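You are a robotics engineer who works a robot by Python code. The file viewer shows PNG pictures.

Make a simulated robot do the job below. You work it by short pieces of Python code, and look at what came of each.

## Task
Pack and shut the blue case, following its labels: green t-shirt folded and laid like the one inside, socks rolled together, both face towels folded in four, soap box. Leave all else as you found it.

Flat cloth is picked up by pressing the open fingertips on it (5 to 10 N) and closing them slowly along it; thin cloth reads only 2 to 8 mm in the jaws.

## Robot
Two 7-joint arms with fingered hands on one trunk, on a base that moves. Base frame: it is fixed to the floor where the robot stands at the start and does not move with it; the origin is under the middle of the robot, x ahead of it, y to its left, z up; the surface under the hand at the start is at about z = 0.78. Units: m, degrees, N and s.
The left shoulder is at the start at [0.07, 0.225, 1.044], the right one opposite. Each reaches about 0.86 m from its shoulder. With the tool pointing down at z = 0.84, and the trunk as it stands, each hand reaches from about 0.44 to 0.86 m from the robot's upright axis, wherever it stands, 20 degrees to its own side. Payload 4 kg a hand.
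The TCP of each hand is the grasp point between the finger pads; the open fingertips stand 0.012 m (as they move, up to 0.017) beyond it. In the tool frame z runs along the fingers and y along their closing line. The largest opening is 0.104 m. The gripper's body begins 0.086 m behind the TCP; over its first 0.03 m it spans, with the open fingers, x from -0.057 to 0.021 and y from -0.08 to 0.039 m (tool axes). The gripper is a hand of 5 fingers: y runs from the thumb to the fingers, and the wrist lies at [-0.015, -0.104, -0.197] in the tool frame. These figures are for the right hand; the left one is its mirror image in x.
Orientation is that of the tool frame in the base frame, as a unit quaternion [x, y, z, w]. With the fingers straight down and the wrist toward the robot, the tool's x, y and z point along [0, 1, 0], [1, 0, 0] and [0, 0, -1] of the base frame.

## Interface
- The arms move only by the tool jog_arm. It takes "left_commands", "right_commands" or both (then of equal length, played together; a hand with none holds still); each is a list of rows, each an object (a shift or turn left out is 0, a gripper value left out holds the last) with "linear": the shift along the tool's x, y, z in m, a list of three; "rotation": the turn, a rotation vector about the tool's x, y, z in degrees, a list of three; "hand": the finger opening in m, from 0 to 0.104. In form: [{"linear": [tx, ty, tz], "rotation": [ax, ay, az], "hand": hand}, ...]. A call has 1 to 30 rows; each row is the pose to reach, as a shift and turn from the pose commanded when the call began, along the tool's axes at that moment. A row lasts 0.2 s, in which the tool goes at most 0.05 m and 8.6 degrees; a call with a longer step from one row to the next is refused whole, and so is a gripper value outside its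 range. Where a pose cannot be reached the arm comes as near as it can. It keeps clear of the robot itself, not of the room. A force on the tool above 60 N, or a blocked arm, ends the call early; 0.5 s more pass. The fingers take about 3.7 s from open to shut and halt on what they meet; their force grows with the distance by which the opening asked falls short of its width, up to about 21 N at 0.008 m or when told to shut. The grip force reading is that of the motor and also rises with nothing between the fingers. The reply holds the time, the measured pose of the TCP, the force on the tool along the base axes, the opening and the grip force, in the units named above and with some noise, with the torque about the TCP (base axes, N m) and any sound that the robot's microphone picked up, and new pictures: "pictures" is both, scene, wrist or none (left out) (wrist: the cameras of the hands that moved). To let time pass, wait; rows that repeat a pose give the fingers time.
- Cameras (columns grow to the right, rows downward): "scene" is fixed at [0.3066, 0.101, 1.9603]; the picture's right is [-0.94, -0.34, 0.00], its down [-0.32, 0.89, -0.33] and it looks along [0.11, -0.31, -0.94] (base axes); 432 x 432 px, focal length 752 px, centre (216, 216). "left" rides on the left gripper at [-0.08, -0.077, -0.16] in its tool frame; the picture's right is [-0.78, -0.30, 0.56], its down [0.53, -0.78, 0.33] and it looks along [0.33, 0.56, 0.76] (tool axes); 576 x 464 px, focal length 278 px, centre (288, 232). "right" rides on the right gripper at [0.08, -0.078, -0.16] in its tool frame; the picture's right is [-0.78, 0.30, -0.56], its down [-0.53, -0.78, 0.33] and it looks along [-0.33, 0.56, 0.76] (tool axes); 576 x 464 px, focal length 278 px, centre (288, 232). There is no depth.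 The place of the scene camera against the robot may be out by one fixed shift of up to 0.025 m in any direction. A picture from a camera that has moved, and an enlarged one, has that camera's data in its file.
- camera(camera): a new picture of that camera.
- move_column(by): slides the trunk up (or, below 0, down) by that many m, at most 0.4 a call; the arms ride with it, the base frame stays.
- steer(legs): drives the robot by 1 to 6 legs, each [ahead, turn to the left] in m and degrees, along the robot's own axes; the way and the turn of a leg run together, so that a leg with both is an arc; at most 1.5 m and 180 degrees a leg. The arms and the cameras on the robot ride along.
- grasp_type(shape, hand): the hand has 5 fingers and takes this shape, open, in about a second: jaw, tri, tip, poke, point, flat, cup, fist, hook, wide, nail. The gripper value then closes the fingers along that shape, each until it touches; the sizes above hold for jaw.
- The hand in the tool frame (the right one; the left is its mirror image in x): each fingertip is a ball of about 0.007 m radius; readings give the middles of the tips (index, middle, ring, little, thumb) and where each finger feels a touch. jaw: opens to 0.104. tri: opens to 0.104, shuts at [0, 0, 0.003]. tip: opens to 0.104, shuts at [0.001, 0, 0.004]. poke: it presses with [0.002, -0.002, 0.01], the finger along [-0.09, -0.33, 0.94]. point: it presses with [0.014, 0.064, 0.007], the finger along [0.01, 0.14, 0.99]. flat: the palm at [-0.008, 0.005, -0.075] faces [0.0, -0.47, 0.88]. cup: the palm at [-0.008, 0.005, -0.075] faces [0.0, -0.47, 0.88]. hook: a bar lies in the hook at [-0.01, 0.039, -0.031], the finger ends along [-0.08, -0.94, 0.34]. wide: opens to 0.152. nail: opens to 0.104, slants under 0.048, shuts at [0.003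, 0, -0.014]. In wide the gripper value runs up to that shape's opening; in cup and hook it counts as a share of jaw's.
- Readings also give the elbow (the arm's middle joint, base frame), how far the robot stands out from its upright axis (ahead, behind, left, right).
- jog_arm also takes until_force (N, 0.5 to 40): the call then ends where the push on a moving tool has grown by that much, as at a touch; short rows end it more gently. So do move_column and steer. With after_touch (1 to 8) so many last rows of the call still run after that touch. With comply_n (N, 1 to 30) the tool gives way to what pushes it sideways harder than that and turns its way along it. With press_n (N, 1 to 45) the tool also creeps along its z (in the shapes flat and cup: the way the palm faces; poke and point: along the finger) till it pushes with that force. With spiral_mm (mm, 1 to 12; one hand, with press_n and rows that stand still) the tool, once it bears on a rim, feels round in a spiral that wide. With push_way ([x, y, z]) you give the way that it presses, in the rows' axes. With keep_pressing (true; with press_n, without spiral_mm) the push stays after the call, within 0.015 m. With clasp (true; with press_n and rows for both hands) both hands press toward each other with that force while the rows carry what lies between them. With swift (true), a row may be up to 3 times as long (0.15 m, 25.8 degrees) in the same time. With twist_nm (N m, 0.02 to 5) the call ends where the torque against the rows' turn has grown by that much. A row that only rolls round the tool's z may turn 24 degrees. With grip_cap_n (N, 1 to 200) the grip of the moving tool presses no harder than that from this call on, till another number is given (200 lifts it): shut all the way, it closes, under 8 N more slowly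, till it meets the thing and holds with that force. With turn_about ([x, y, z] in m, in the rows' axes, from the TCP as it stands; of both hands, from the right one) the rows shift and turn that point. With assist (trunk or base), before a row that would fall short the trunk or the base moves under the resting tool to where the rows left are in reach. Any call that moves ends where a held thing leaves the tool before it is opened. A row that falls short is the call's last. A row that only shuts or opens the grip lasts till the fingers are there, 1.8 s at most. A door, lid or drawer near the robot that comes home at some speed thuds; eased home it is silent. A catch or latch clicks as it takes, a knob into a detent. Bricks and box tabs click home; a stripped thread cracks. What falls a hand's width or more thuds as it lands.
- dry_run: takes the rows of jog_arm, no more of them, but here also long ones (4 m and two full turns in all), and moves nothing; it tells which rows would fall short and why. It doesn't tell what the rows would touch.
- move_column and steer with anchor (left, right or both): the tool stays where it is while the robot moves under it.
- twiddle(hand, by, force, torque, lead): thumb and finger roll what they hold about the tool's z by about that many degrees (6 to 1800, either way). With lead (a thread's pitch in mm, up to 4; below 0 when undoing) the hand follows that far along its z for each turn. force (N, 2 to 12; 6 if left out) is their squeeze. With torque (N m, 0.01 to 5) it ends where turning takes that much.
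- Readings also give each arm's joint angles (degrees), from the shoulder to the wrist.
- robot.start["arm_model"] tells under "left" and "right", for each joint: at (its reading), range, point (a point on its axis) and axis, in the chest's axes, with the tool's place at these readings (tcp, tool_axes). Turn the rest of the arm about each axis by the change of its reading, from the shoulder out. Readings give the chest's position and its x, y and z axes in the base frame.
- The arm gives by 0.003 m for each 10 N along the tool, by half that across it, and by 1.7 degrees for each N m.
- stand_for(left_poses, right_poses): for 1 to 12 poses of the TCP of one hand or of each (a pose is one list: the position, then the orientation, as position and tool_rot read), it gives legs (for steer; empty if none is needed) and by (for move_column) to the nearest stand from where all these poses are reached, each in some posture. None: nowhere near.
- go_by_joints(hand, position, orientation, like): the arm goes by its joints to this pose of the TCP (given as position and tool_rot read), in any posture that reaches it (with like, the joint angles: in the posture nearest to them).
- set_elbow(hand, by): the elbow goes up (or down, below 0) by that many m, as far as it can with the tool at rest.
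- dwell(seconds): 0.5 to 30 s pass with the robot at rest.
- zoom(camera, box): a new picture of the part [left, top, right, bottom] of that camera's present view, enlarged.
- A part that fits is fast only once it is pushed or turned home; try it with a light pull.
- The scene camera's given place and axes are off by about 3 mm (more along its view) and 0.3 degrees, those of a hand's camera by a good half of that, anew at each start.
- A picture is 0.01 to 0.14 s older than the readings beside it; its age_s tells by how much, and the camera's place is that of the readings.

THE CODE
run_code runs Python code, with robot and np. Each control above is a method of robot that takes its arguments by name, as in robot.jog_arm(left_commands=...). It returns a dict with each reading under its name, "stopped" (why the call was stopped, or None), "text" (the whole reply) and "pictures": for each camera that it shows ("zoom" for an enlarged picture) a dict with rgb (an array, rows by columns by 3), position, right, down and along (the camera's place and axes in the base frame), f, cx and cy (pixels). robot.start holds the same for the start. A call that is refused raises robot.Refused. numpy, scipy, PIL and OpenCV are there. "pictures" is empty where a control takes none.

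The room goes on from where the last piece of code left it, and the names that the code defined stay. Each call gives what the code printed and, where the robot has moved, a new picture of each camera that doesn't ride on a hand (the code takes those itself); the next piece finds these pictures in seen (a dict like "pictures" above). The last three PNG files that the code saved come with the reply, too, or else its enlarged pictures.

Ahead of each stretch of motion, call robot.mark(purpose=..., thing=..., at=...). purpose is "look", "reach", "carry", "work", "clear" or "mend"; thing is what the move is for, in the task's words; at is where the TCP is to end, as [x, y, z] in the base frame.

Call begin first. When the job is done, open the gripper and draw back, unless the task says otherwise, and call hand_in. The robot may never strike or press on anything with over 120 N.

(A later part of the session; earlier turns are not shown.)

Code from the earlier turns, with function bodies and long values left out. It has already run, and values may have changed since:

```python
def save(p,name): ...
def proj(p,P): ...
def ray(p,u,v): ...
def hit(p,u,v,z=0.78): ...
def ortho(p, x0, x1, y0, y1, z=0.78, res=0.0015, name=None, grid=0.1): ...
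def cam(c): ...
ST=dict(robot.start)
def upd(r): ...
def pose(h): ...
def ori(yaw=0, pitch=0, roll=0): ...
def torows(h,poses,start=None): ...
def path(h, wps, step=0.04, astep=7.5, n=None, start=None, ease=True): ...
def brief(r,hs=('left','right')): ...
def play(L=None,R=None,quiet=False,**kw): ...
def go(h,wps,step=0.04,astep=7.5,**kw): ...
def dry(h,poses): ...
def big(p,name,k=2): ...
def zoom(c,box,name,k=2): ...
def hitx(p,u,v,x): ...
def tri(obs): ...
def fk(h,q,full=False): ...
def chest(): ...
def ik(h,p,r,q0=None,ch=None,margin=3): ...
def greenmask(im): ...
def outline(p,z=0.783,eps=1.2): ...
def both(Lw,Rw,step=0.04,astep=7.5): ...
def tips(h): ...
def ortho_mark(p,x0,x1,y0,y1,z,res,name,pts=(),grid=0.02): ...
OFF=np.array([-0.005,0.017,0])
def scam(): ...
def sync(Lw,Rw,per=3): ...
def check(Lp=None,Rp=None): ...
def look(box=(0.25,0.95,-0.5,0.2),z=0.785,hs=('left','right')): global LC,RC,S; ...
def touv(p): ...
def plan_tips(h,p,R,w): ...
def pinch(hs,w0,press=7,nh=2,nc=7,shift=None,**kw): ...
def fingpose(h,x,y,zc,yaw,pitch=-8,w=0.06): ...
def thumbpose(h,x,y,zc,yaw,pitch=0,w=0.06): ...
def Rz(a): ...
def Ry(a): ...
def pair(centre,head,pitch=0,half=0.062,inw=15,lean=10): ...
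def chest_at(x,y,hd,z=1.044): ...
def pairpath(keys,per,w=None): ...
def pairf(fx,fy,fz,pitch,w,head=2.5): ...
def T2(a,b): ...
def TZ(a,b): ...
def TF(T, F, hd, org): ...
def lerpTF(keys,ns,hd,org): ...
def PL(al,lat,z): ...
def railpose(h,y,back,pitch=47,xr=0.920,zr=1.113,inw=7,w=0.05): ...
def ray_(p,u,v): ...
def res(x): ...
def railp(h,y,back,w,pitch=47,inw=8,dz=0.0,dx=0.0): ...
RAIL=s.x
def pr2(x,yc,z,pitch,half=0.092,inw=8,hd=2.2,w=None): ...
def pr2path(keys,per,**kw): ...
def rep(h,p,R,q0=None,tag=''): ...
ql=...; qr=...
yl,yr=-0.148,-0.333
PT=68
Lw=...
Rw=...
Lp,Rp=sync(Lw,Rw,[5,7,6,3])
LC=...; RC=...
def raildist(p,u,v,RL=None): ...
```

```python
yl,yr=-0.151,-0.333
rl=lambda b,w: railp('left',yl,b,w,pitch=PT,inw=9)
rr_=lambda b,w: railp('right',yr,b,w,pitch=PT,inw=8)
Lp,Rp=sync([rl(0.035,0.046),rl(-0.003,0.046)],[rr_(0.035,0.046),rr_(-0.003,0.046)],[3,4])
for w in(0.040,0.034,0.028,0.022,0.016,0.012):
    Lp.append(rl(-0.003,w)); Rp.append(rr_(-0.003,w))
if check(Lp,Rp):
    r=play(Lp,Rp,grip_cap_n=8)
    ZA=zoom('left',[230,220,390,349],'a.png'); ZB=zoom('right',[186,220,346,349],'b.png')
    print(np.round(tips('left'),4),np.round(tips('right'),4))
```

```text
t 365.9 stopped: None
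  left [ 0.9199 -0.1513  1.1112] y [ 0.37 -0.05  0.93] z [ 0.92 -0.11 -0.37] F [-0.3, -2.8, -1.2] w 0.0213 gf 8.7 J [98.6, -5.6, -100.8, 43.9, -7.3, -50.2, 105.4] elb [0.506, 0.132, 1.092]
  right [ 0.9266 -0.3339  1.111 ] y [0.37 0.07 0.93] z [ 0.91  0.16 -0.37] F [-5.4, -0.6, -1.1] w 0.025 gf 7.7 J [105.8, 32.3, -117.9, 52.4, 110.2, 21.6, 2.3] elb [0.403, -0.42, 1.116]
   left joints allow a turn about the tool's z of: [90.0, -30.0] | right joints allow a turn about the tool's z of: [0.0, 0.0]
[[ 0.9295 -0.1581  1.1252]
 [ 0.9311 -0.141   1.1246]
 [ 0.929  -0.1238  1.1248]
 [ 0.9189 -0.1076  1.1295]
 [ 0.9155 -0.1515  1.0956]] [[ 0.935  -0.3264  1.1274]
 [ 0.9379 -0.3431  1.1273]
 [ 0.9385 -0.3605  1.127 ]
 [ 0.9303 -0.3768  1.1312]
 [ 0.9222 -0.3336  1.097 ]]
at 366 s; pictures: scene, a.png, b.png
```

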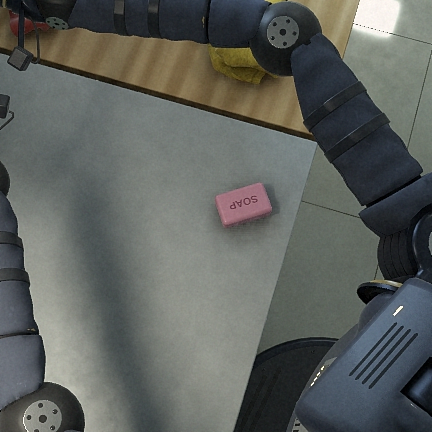

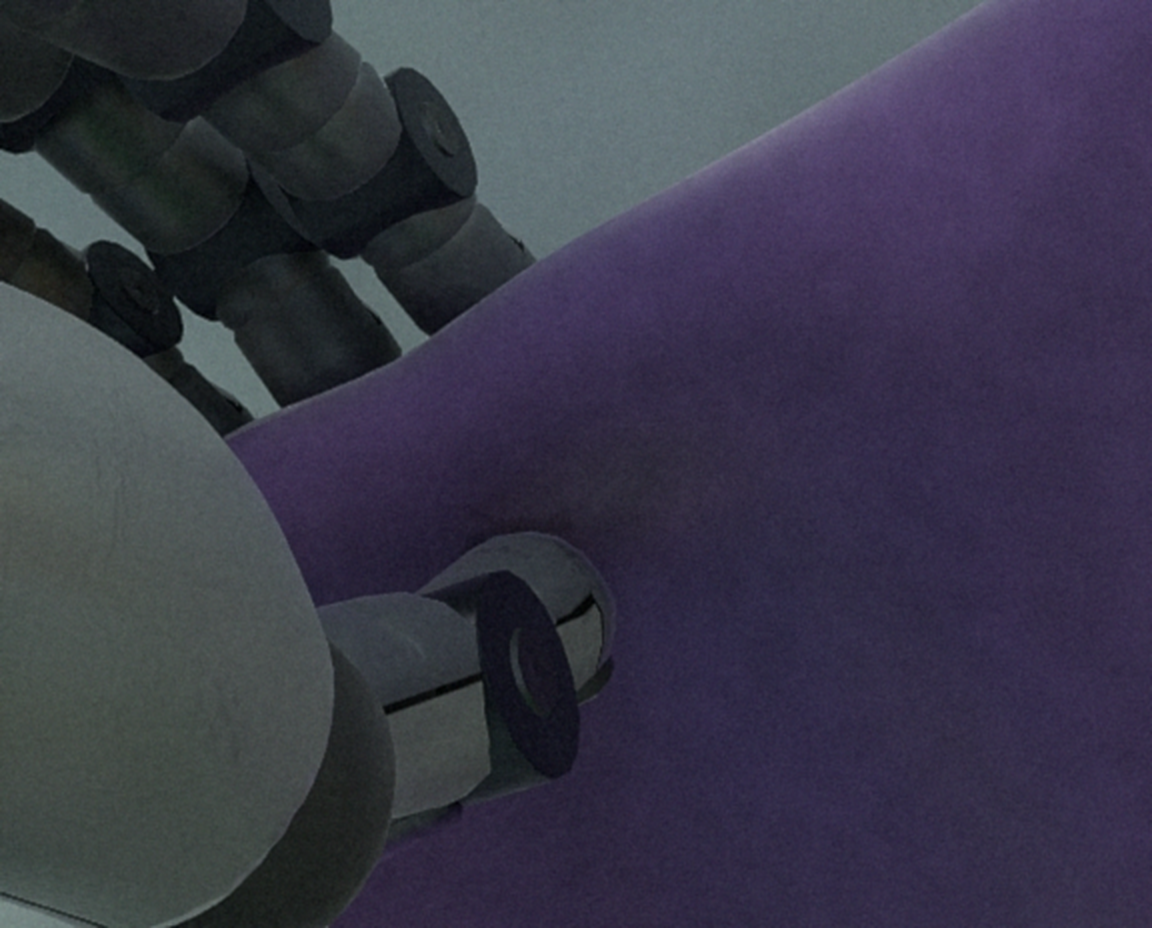

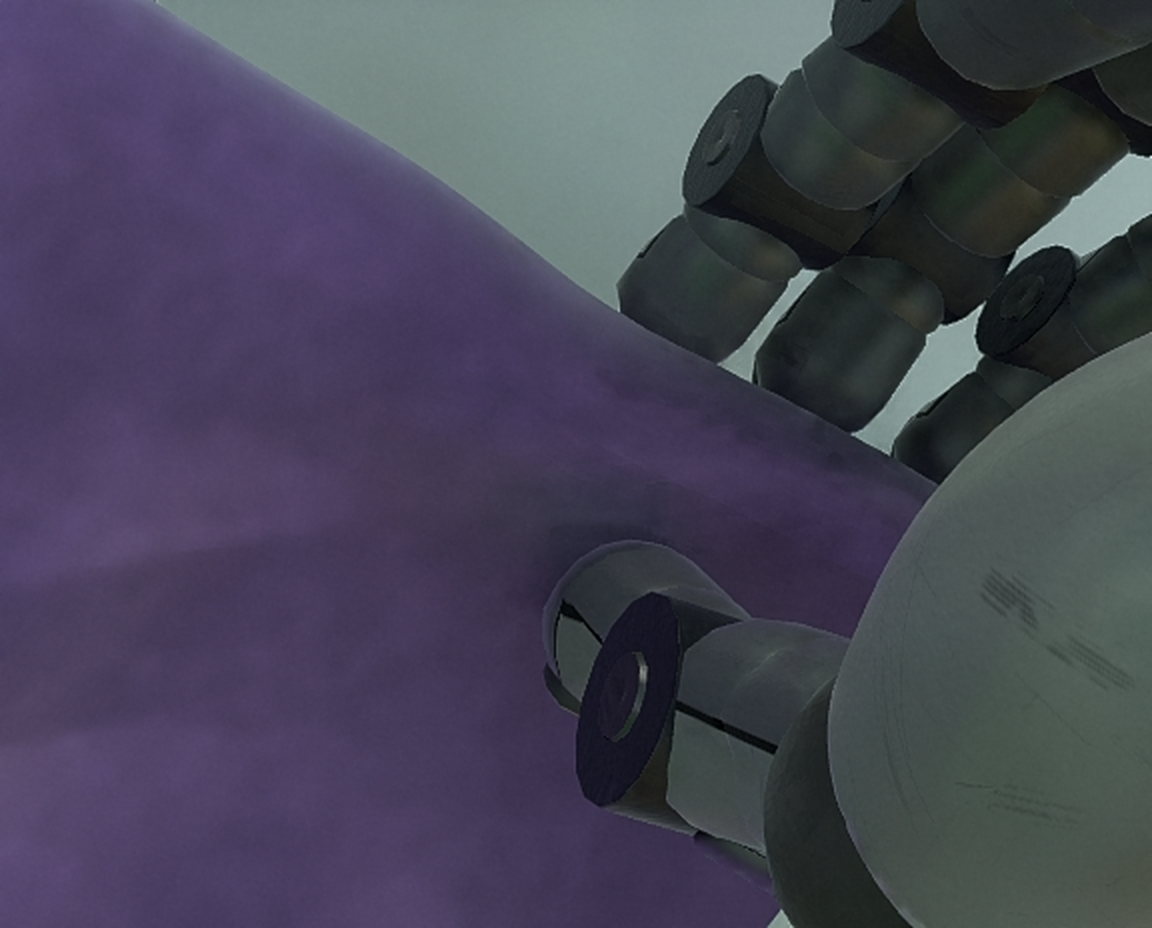

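```python
robot.mark(purpose='carry',thing='purple face towel',at=[0.888,-0.147,1.124])
bs=[0.0,0.002,0.004,0.006,0.008,0.010,0.012,0.0135,0.015,0.0165,0.018,0.020,0.023,0.028]
Lp=[rl(b,0.0) for b in bs]; Rp=[rr_(b,0.0) for b in bs]
r=play(Lp,Rp,grip_cap_n=10)
ZA=zoom('left',[230,220,390,349],'a.png'); ZB=zoom('right',[186,220,346,349],'b.png')
print(np.round(tips('left'),4),np.round(tips('right'),4))
```

```text
t 369.6 stopped: None
  left [ 0.8919 -0.1472  1.1218] y [ 0.37 -0.04  0.93] z [ 0.92 -0.11 -0.38] F [-0.2, -2.8, -1.2] w 0.0097 gf 10.2 J [97.3, -0.4, -92.7, 56.1, -9.1, -56.7, 97.9] elb [0.513, 0.16, 1.087]
  right [ 0.8996 -0.3373  1.1216] y [0.37 0.07 0.93] z [ 0.91  0.16 -0.37] F [-0.7, -1.0, 0.8] w 0.0106 gf 9.4 J [109.5, 37.9, -118.4, 62.6, 119.6, 21.9, -8.7] elb [0.379, -0.445, 1.128]
   left joints allow a turn about the tool's z of: [110.0, -40.0] | right joints allow a turn about the tool's z of: [20.0, 0.0]
[[ 0.8987 -0.1535  1.1298]
 [ 0.9002 -0.1377  1.1303]
 [ 0.8972 -0.1198  1.1292]
 [ 0.8886 -0.105   1.1348]
 [ 0.8899 -0.148   1.1139]] [[ 0.9057 -0.3298  1.1312]
 [ 0.9094 -0.3463  1.1327]
 [ 0.9073 -0.364   1.13  ]
 [ 0.9    -0.3808  1.1352]
 [ 0.8983 -0.3364  1.1149]]
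at 371 s; pictures: scene, a.png, b.png
```

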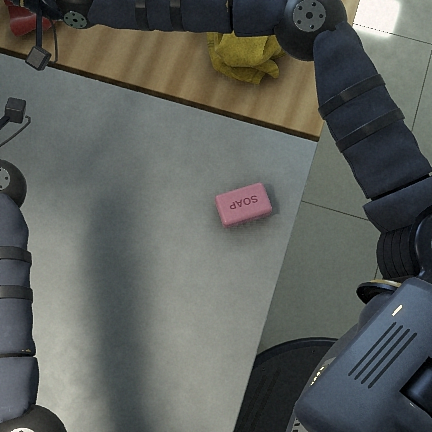

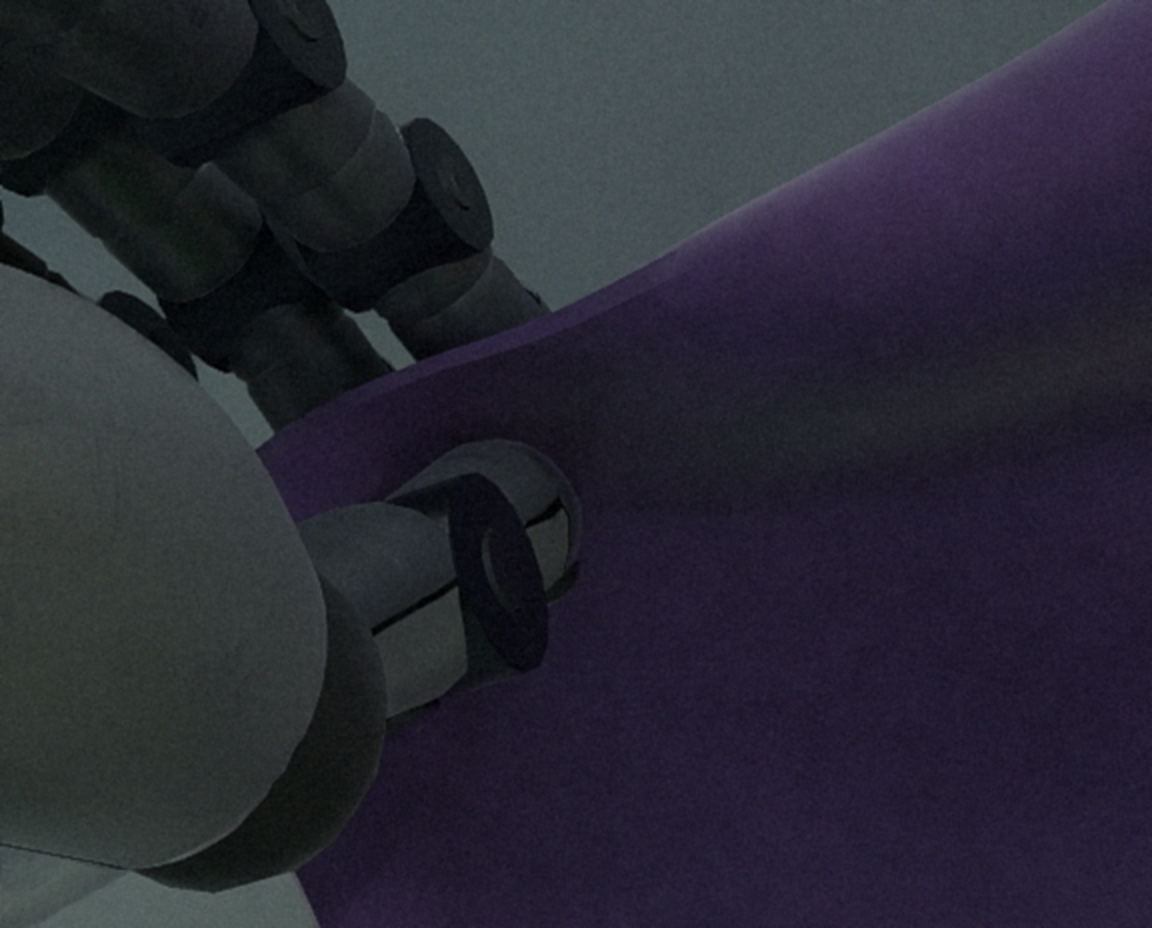

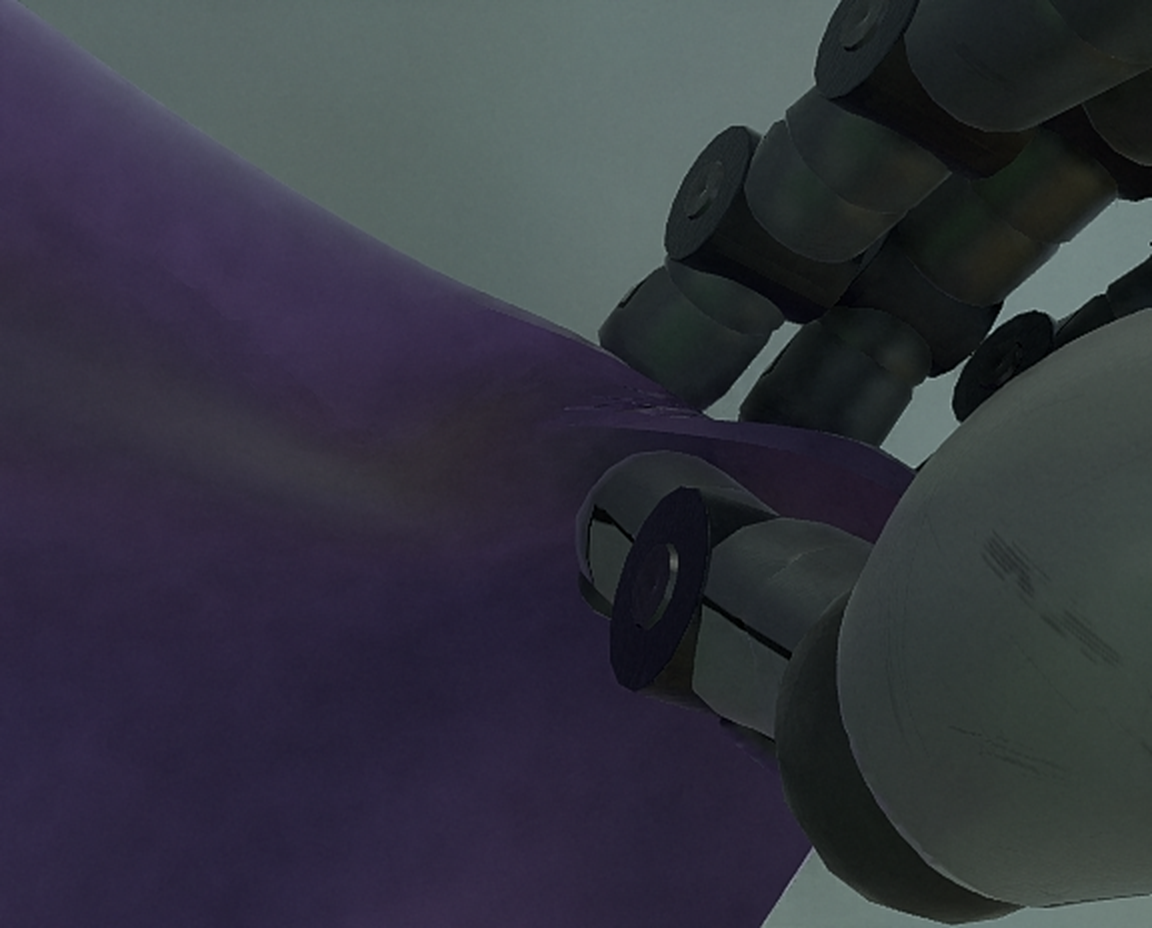

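```python
robot.mark(purpose='carry',thing='purple face towel',at=[0.76,0.04,0.802])
Lp,Rp=pr2path([(0.86,-0.243,1.16,60),(0.778,-0.235,1.185,42),(0.70,-0.16,1.11,21),(0.645,-0.06,0.985,4)],[3,4,5,6],half=0.0935)
if check(Lp,Rp):
    r=play(Lp,Rp,grip_cap_n=12)
    LC=cam('left'); RC=cam('right'); big(LC,'a.png'); big(RC,'b.png')
```

```text
right hand would fall short: row 6, 7, 8, 9, 10, 11, 12, 13, 14, 15 (row 6: joint 3, 5 at its end (1 is at the shoulder); short by 0.013 m and 3.0 degrees; the last pose is in reach with the trunk moved by 0.05 m; with assist the robot looks for a place from which the rows are in reach)
left fingertips at the last pose, as now bent (base frame): [[0.652, 0.026, 0.982], [0.654, 0.043, 0.983], [0.653, 0.061, 0.987], [0.653, 0.075, 0.998], [0.634, 0.033, 0.984]]
right fingertips at the last pose, as now bent (base frame): [[0.659, -0.145, 0.983], [0.663, -0.162, 0.984], [0.66, -0.178, 0.987], [0.664, -0.194, 0.999], [0.642, -0.153, 0.985]]
at 371 s; pictures: scene
```

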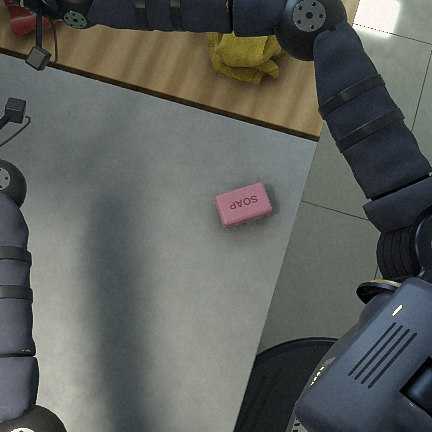

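```python
def drytxt(Lp,Rp):
    a={}
    if Lp: a['left_commands']=torows('left',Lp[:30])
    if Rp: a['right_commands']=torows('right',Rp[:30])
    t=robot.dry_run(**a)['text']
    return ' / '.join(l[:170] for l in t.split('\n') if 'fingertips' not in l)
def variant(keys,yaws,per,half=0.0935):
    W=[pr2(*k,half=half) for k in keys]
    Rw=[(w[1][0],ori(y,k[3])) for w,y,k in zip(W,yaws,keys)]
    return sync([w[0] for w in W],Rw,per)
keys=[(0.86,-0.243,1.16,60),(0.778,-0.235,1.185,42),(0.70,-0.16,1.11,21),(0.645,-0.06,0.985,4)]
for yaws in[(10,10,10,10),(16,22,18,10),(20,28,20,10),(4,0,4,10),(0,-6,2,10)]:
    Lp,Rp=variant(keys,yaws,[3,4,5,6]); print(yaws,drytxt(Lp,Rp))
q=ST['right_joint angles']
Lp,Rp=variant(keys,(10,10,10,10),[3,4,5,6])
for p in Rp[:10]: q=rep('right',p[0],p[1],q)
```

```text
(10, 10, 10, 10) right hand would fall short: row 6, 7, 8, 9, 10, 11, 12, 13, 14, 15 (row 6: joint 3, 5 at its end (1 is at the shoulder); short by 0.013 m and 3.0 degrees; the last pose 
(16, 22, 18, 10) every row is in reach
(20, 28, 20, 10) every row is in reach
(4, 0, 4, 10) right hand would fall short: row 4, 5, 6, 7, 8, 9, 10, 11, 12, 13, 14, 15, 16, 17, 18 (row 4: joint 3, 5 at its end (1 is at the shoulder); short by 0.007 m and 2.0 degre
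(0, -6, 2, 10) right hand would fall short: row 3, 4, 5, 6, 7, 8, 9, 10, 11, 12, 13, 14, 15, 16, 17, 18 (row 3: joint 3, 5 at its end (1 is at the shoulder); short by 0.004 m and 1.0 de
 right [ 0.89  -0.337  1.137] [ 114.   39. -121.   65.  126.   18.  -12.] err 0.0 0.0 elb [ 0.37 -0.45  1.15]
 right [ 0.878 -0.337  1.15 ] [ 120.   39. -126.   68.  132.   16.  -15.] err 0.0 0.0 elb [ 0.36 -0.45  1.17]
 right [ 0.864 -0.336  1.16 ] [ 126.   39. -132.   71.  139.   14.  -17.] err 0.0 0.0 elb [ 0.34 -0.45  1.19]
 right [ 0.846 -0.336  1.169] [ 134.   38. -140.   74.  144.   10.  -17.] err 0.0 0.0 elb [ 0.33 -0.44  1.22]
 right [ 0.824 -0.334  1.177] [ 140.   38. -144.   77.  161.    5.  -30.] err 0.1 0.1 elb [ 0.31 -0.44  1.24]
 right [ 0.802 -0.332  1.183] [ 137.   45. -129.   80.   78.  -13.   44.] err 0.0 0.0 elb [ 0.29 -0.47  1.22]
 right [ 0.782 -0.328  1.185] [ 139.   46. -127.   82.   89.  -20.   33.] err 0.0 0.0 elb [ 0.28 -0.47  1.22]
 right [ 0.764 -0.321  1.18 ] [ 141.   47. -126.   84.   92.  -26.   30.] err 0.0 0.0 elb [ 0.28 -0.47  1.22]
 right [ 0.747 -0.307  1.167] [ 142.   46. -127.   88.   93.  -30.   32.] err 0.0 0.0 elb [ 0.27 -0.47  1.23]
 right [ 0.731 -0.29   1.149] [ 144.   46. -128.   91.   93.  -33.   35.] err 0.0 0.0 elb [ 0.27 -0.47  1.23]
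at 372 s; pictures: scene
```

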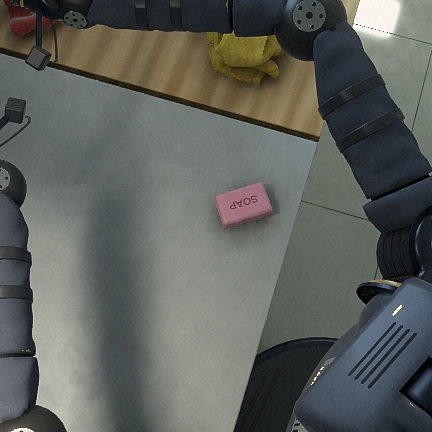

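```python
lay=[(0.645,-0.06,0.93,-2),(0.70,-0.058,0.865,-10),(0.765,-0.056,0.802,-20)]
good=None
for yaws in[(13,15,14,10),(15,19,16,10),(16,22,18,10)]:
    Lp,Rp=variant(keys+lay,yaws+(10,10,10),[3,4,5,6,2,4,4]); t=drytxt(Lp,Rp); print(yaws,t)
    if good is None and t=='every row is in reach': good=yaws
if good:
    Lp,Rp=variant(keys,good,[3,4,5,6])
    r=play(Lp,Rp,grip_cap_n=12)
    LC=cam('left'); RC=cam('right'); big(LC,'a.png'); big(RC,'b.png')
```

```text
(13, 15, 14, 10) every row is in reach
(15, 19, 16, 10) every row is in reach
(16, 22, 18, 10) every row is in reach
t 377.0 stopped: None
  left [0.642  0.0335 0.9855] y [ 0.99 -0.1   0.07] z [ 0.07 -0.01 -1.  ] F [-2.0, -0.3, -0.3] w 0.0076 gf 12.2 J [93.8, 33.3, -70.5, 111.8, 60.5, -98.4, 71.0] elb [0.492, 0.352, 1.072]
  right [ 0.6483 -0.1529  0.9871] y [0.98 0.17 0.06] z [ 0.06  0.01 -1.  ] F [0.6, 0.6, -0.1] w 0.0065 gf 12.4 J [134.7, 32.8, -123.6, 106.1, 89.4, -49.3, 58.6] elb [0.334, -0.416, 1.24]
   left joints allow a turn about the tool's z of: [210.0, -130.0] | right joints allow a turn about the tool's z of: [150.0, -140.0]
at 377 s; pictures: scene, a.png, b.png
```

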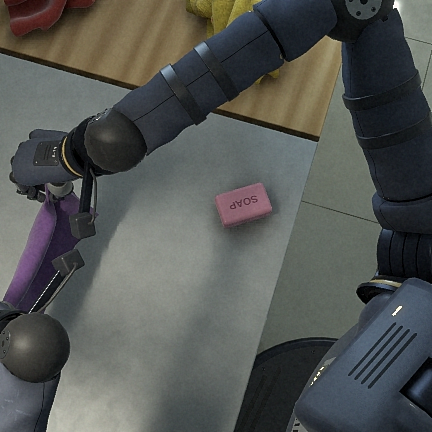

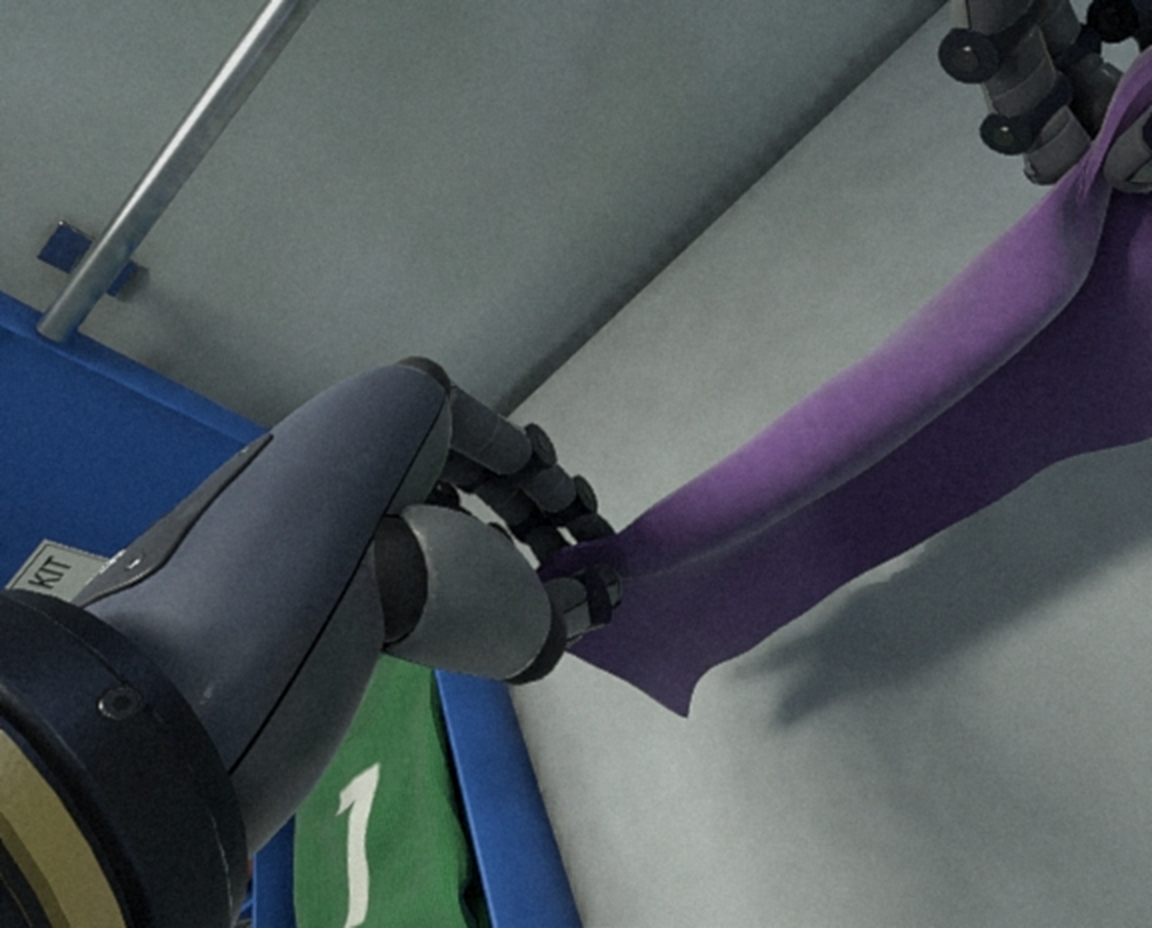

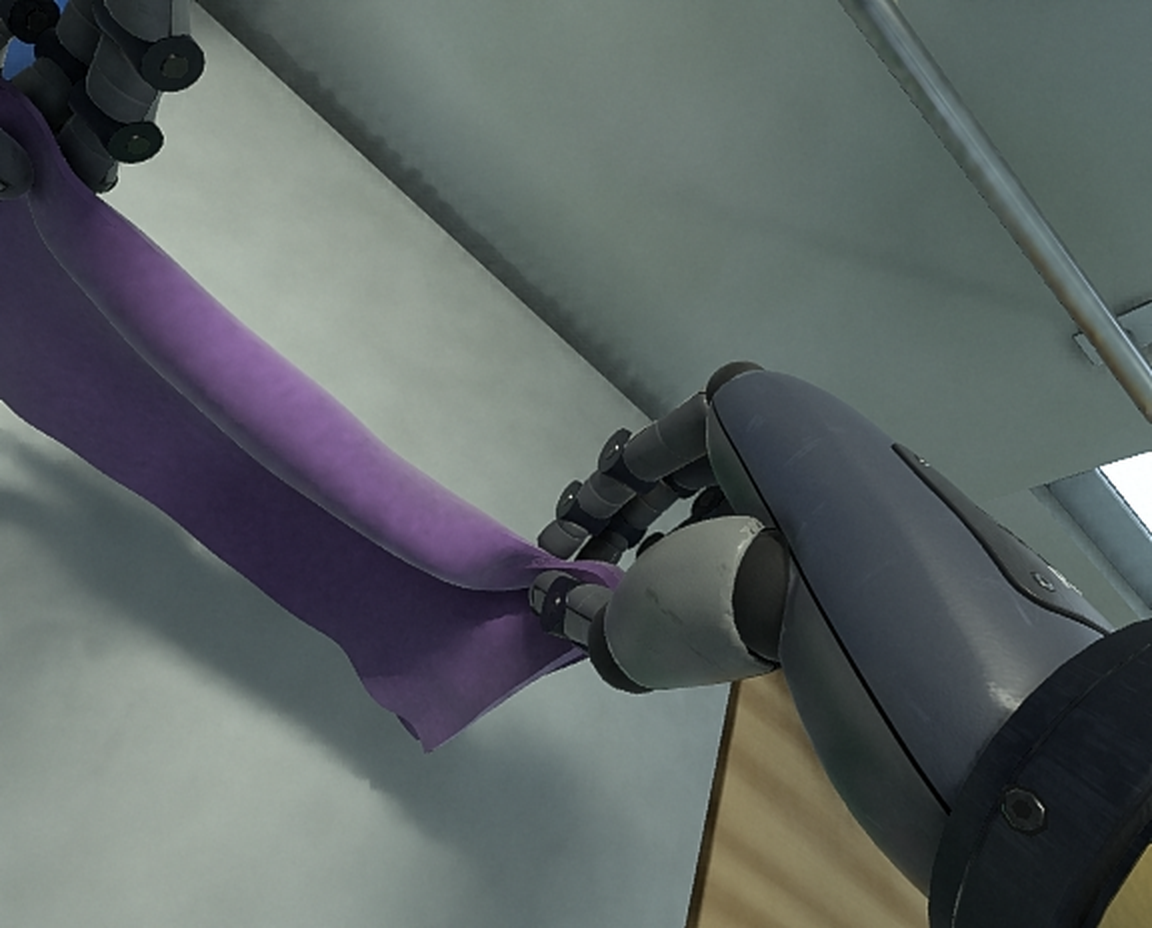

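```python
ZA=zoom('left',[270,290,390,387],'a.png'); ZB=zoom('right',[170,290,300,395],'b.png'); Z3=zoom('scene',[0,170,150,320],'c.png')
for nm,a,b in [('valley R',(1065,462),(335,642)),('valley L',(715,665),(15,415))]:
    q,e=tri([(LC,a[0]/2,a[1]/2),(RC,b[0]/2,b[1]/2)]); print(nm,np.round(q,4),e)
print(hit(LC,687/2,716/2,0.845),hit(RC,427/2,751/2,0.845))
```

```text
valley R [ 0.6149 -0.1176  0.8843] [0.0025, 0.0025]
valley L [0.635  0.0569 0.8188] [0.0077, 0.0077]
[0.62041539 0.07910828 0.845     ] [ 0.60630622 -0.19112894  0.845     ]
at 381 s; pictures: a.png, b.png, c.png
```

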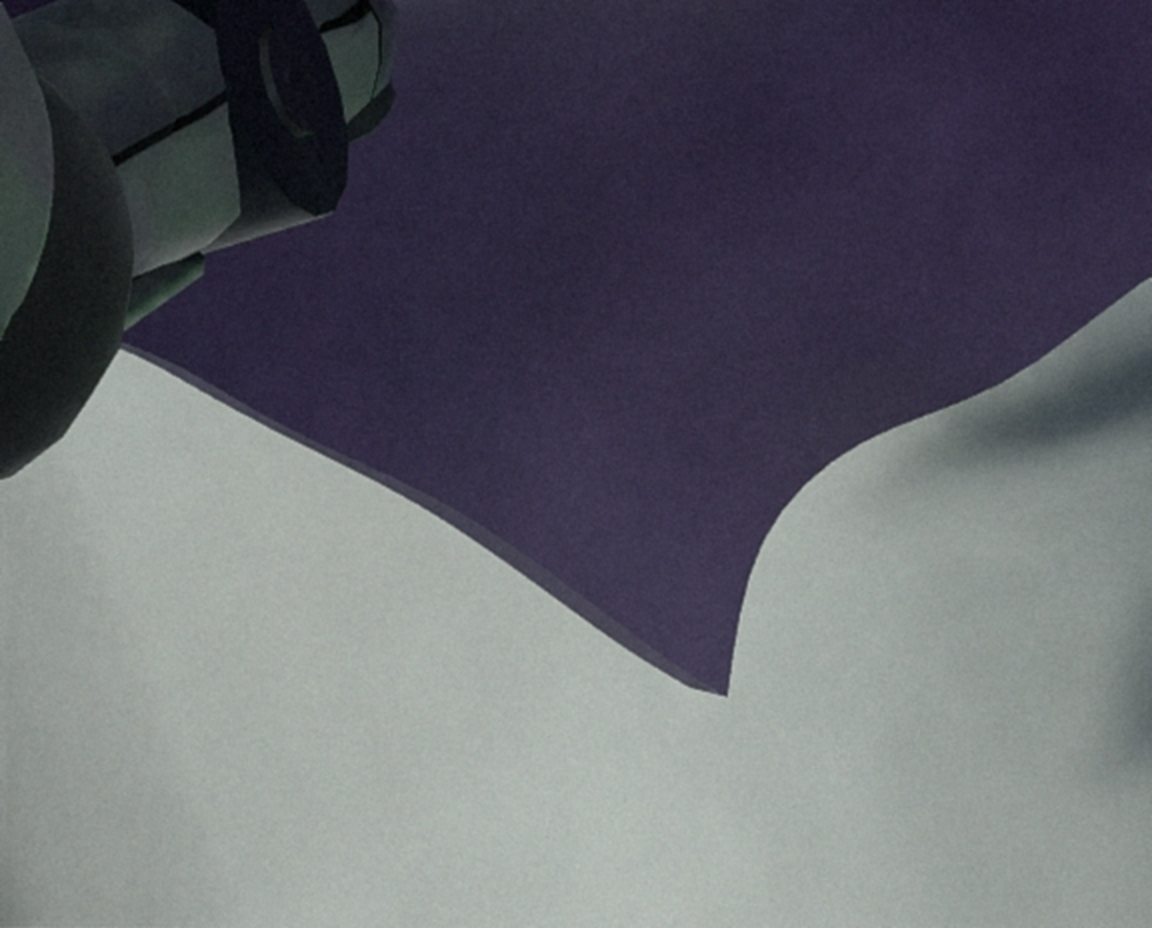

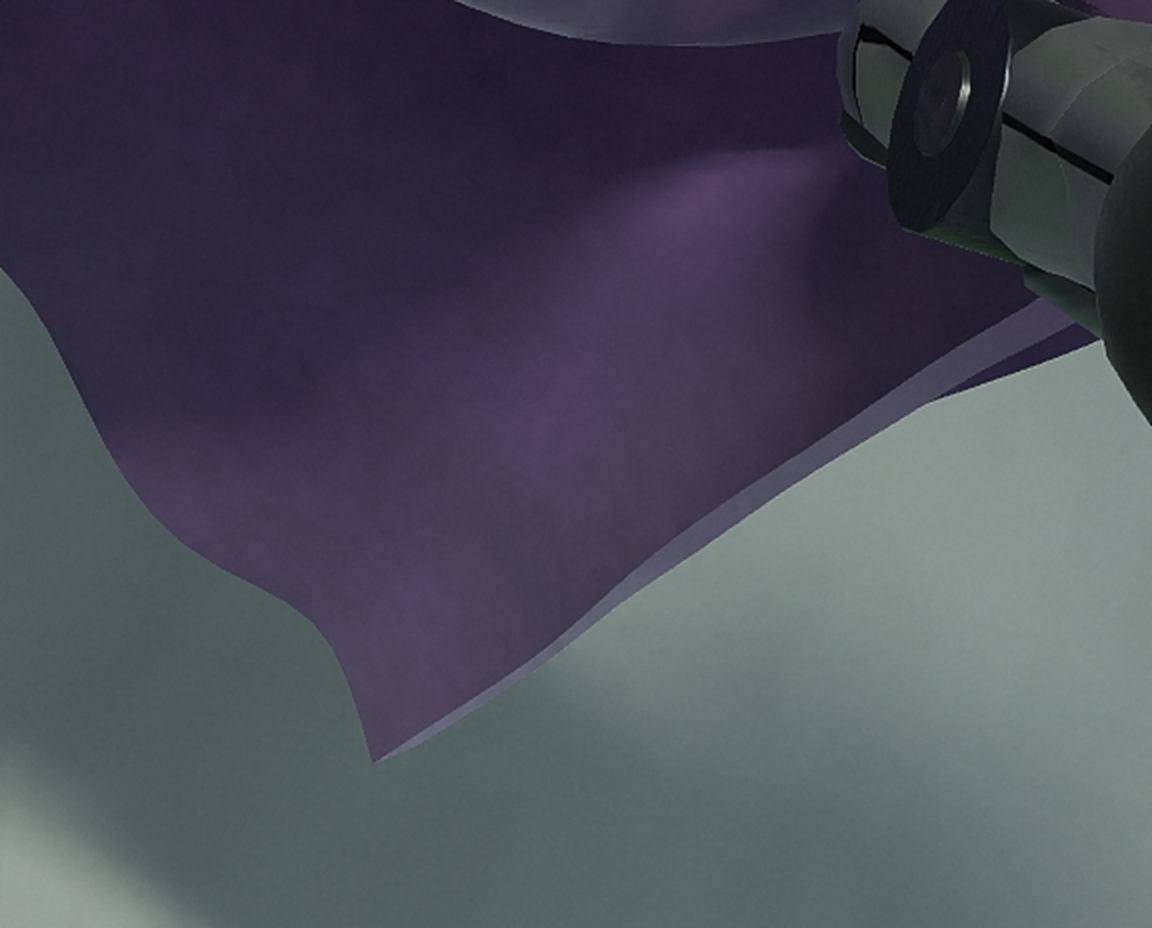

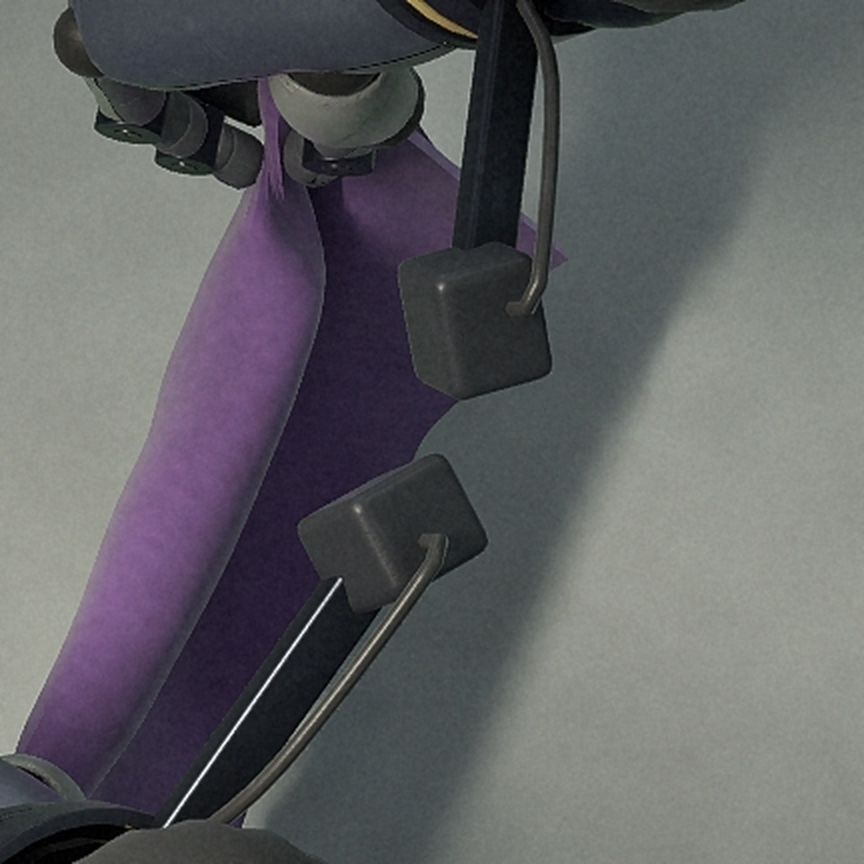

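```python
Z3c=dict(Z3); Z3c['position']=Z3['position']+OFF
q,e=tri([(ZB,373/2,762/2),(Z3c,567/2,260/2)]); print(q,e, np.linalg.norm(q-pose('right')[0]))
print(tips('right'))
LC=cam('left'); RC=cam('right'); big(LC,'a.png'); big(RC,'b.png')
```

```text
[ 0.59374925 -0.17036006  0.90327556] [0.0001, 0.0001] 0.10152425684377796
[[ 0.65759482 -0.14528124  0.98327107]
 [ 0.65954025 -0.16118656  0.98509757]
 [ 0.65950072 -0.17835386  0.98798584]
 [ 0.66269309 -0.1941566   0.99850973]
 [ 0.63991581 -0.15283751  0.98446912]]
at 381 s; pictures: a.png, b.png
```

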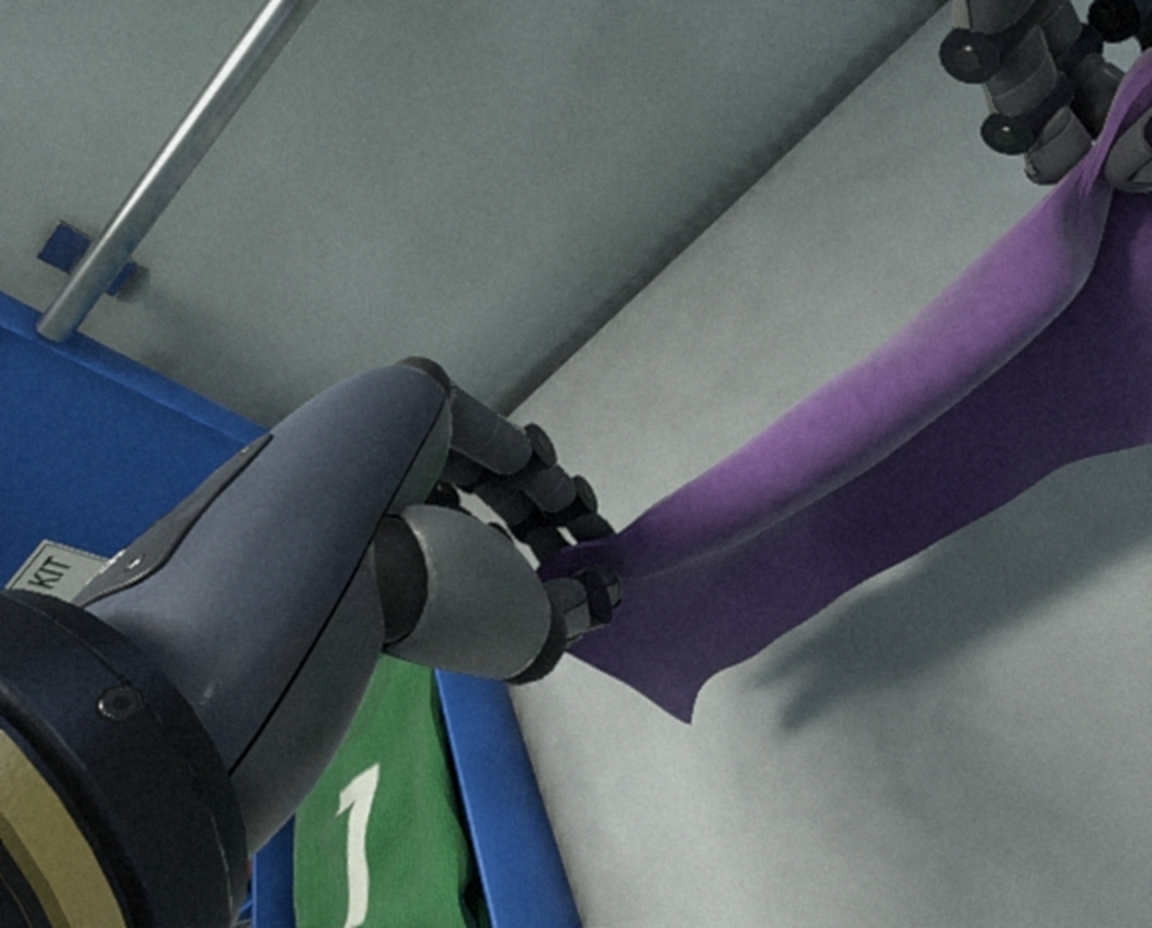

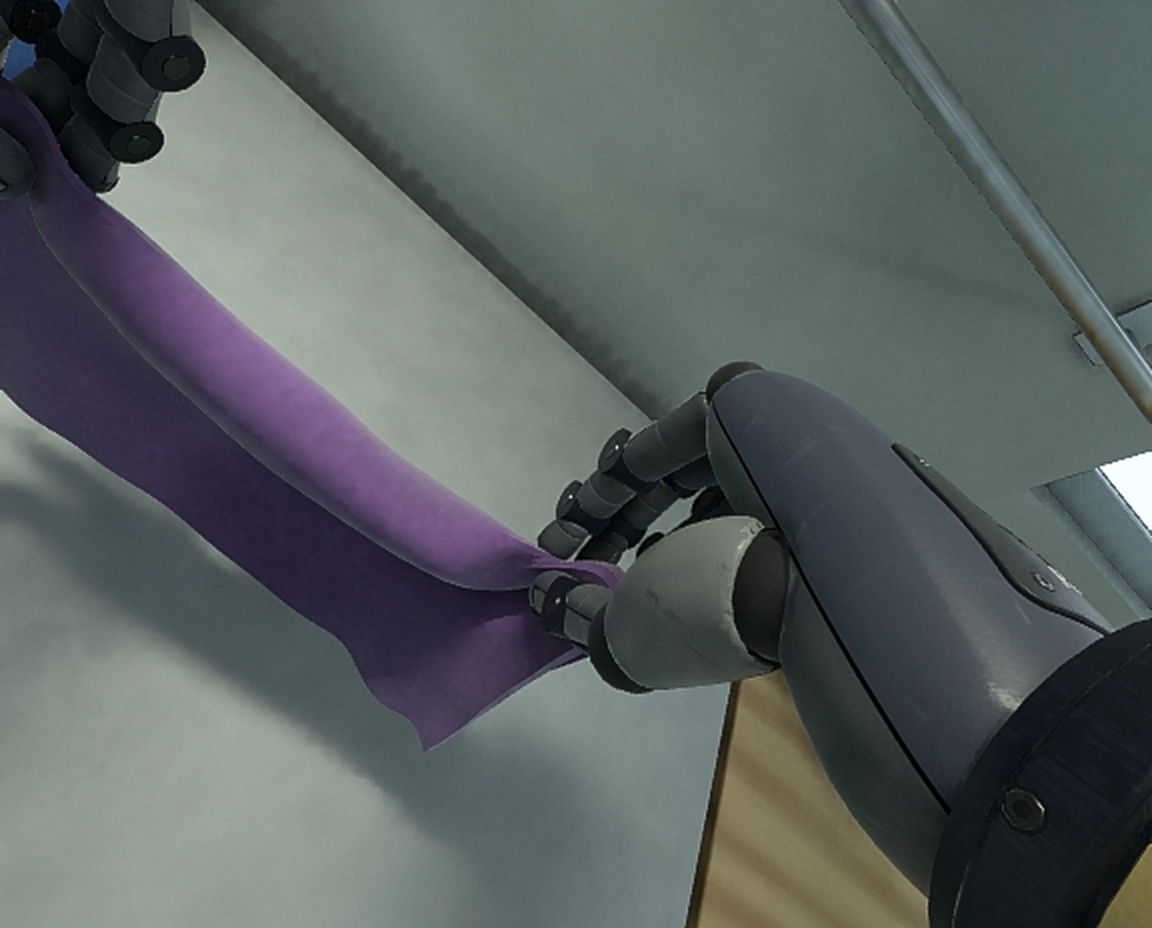

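```python
Lp,Rp=pr2path([(0.642,-0.06,0.938,-4),(0.670,-0.059,0.898,-10),(0.710,-0.057,0.858,-15),(0.746,-0.056,0.822,-20),(0.768,-0.055,0.802,-23)],[3,2,3,3,3],half=0.0945)
if check(Lp,Rp):
    r=play(Lp,Rp)
    LC=cam('left'); RC=cam('right'); big(LC,'a.png'); big(RC,'b.png'); Z3=zoom('scene',[0,170,190,360],'c.png')
```

```text
t 383.9 stopped: None
  left [0.7648 0.0393 0.8015] y [ 0.92 -0.09 -0.39] z [-0.39  0.04 -0.92] F [-2.7, -1.3, 0.4] w 0.0076 gf 11.5 J [81.2, 17.2, -76.0, 57.9, 67.7, -84.0, 39.4] elb [0.515, 0.262, 1.001]
  right [ 0.7719 -0.1489  0.8021] y [ 0.91  0.17 -0.38] z [-0.38 -0.07 -0.92] F [-0.8, 1.9, 2.7] w 0.0061 gf 11.9 J [96.6, 5.2, -116.5, 39.7, 110.8, -65.1, 15.2] elb [0.468, -0.2771, 1.075]
   left joints allow a turn about the tool's z of: [60.0, -60.0] | right joints allow a turn about the tool's z of: [50.0, -20.0]
at 384 s; pictures: scene, a.png, b.png, c.png
```

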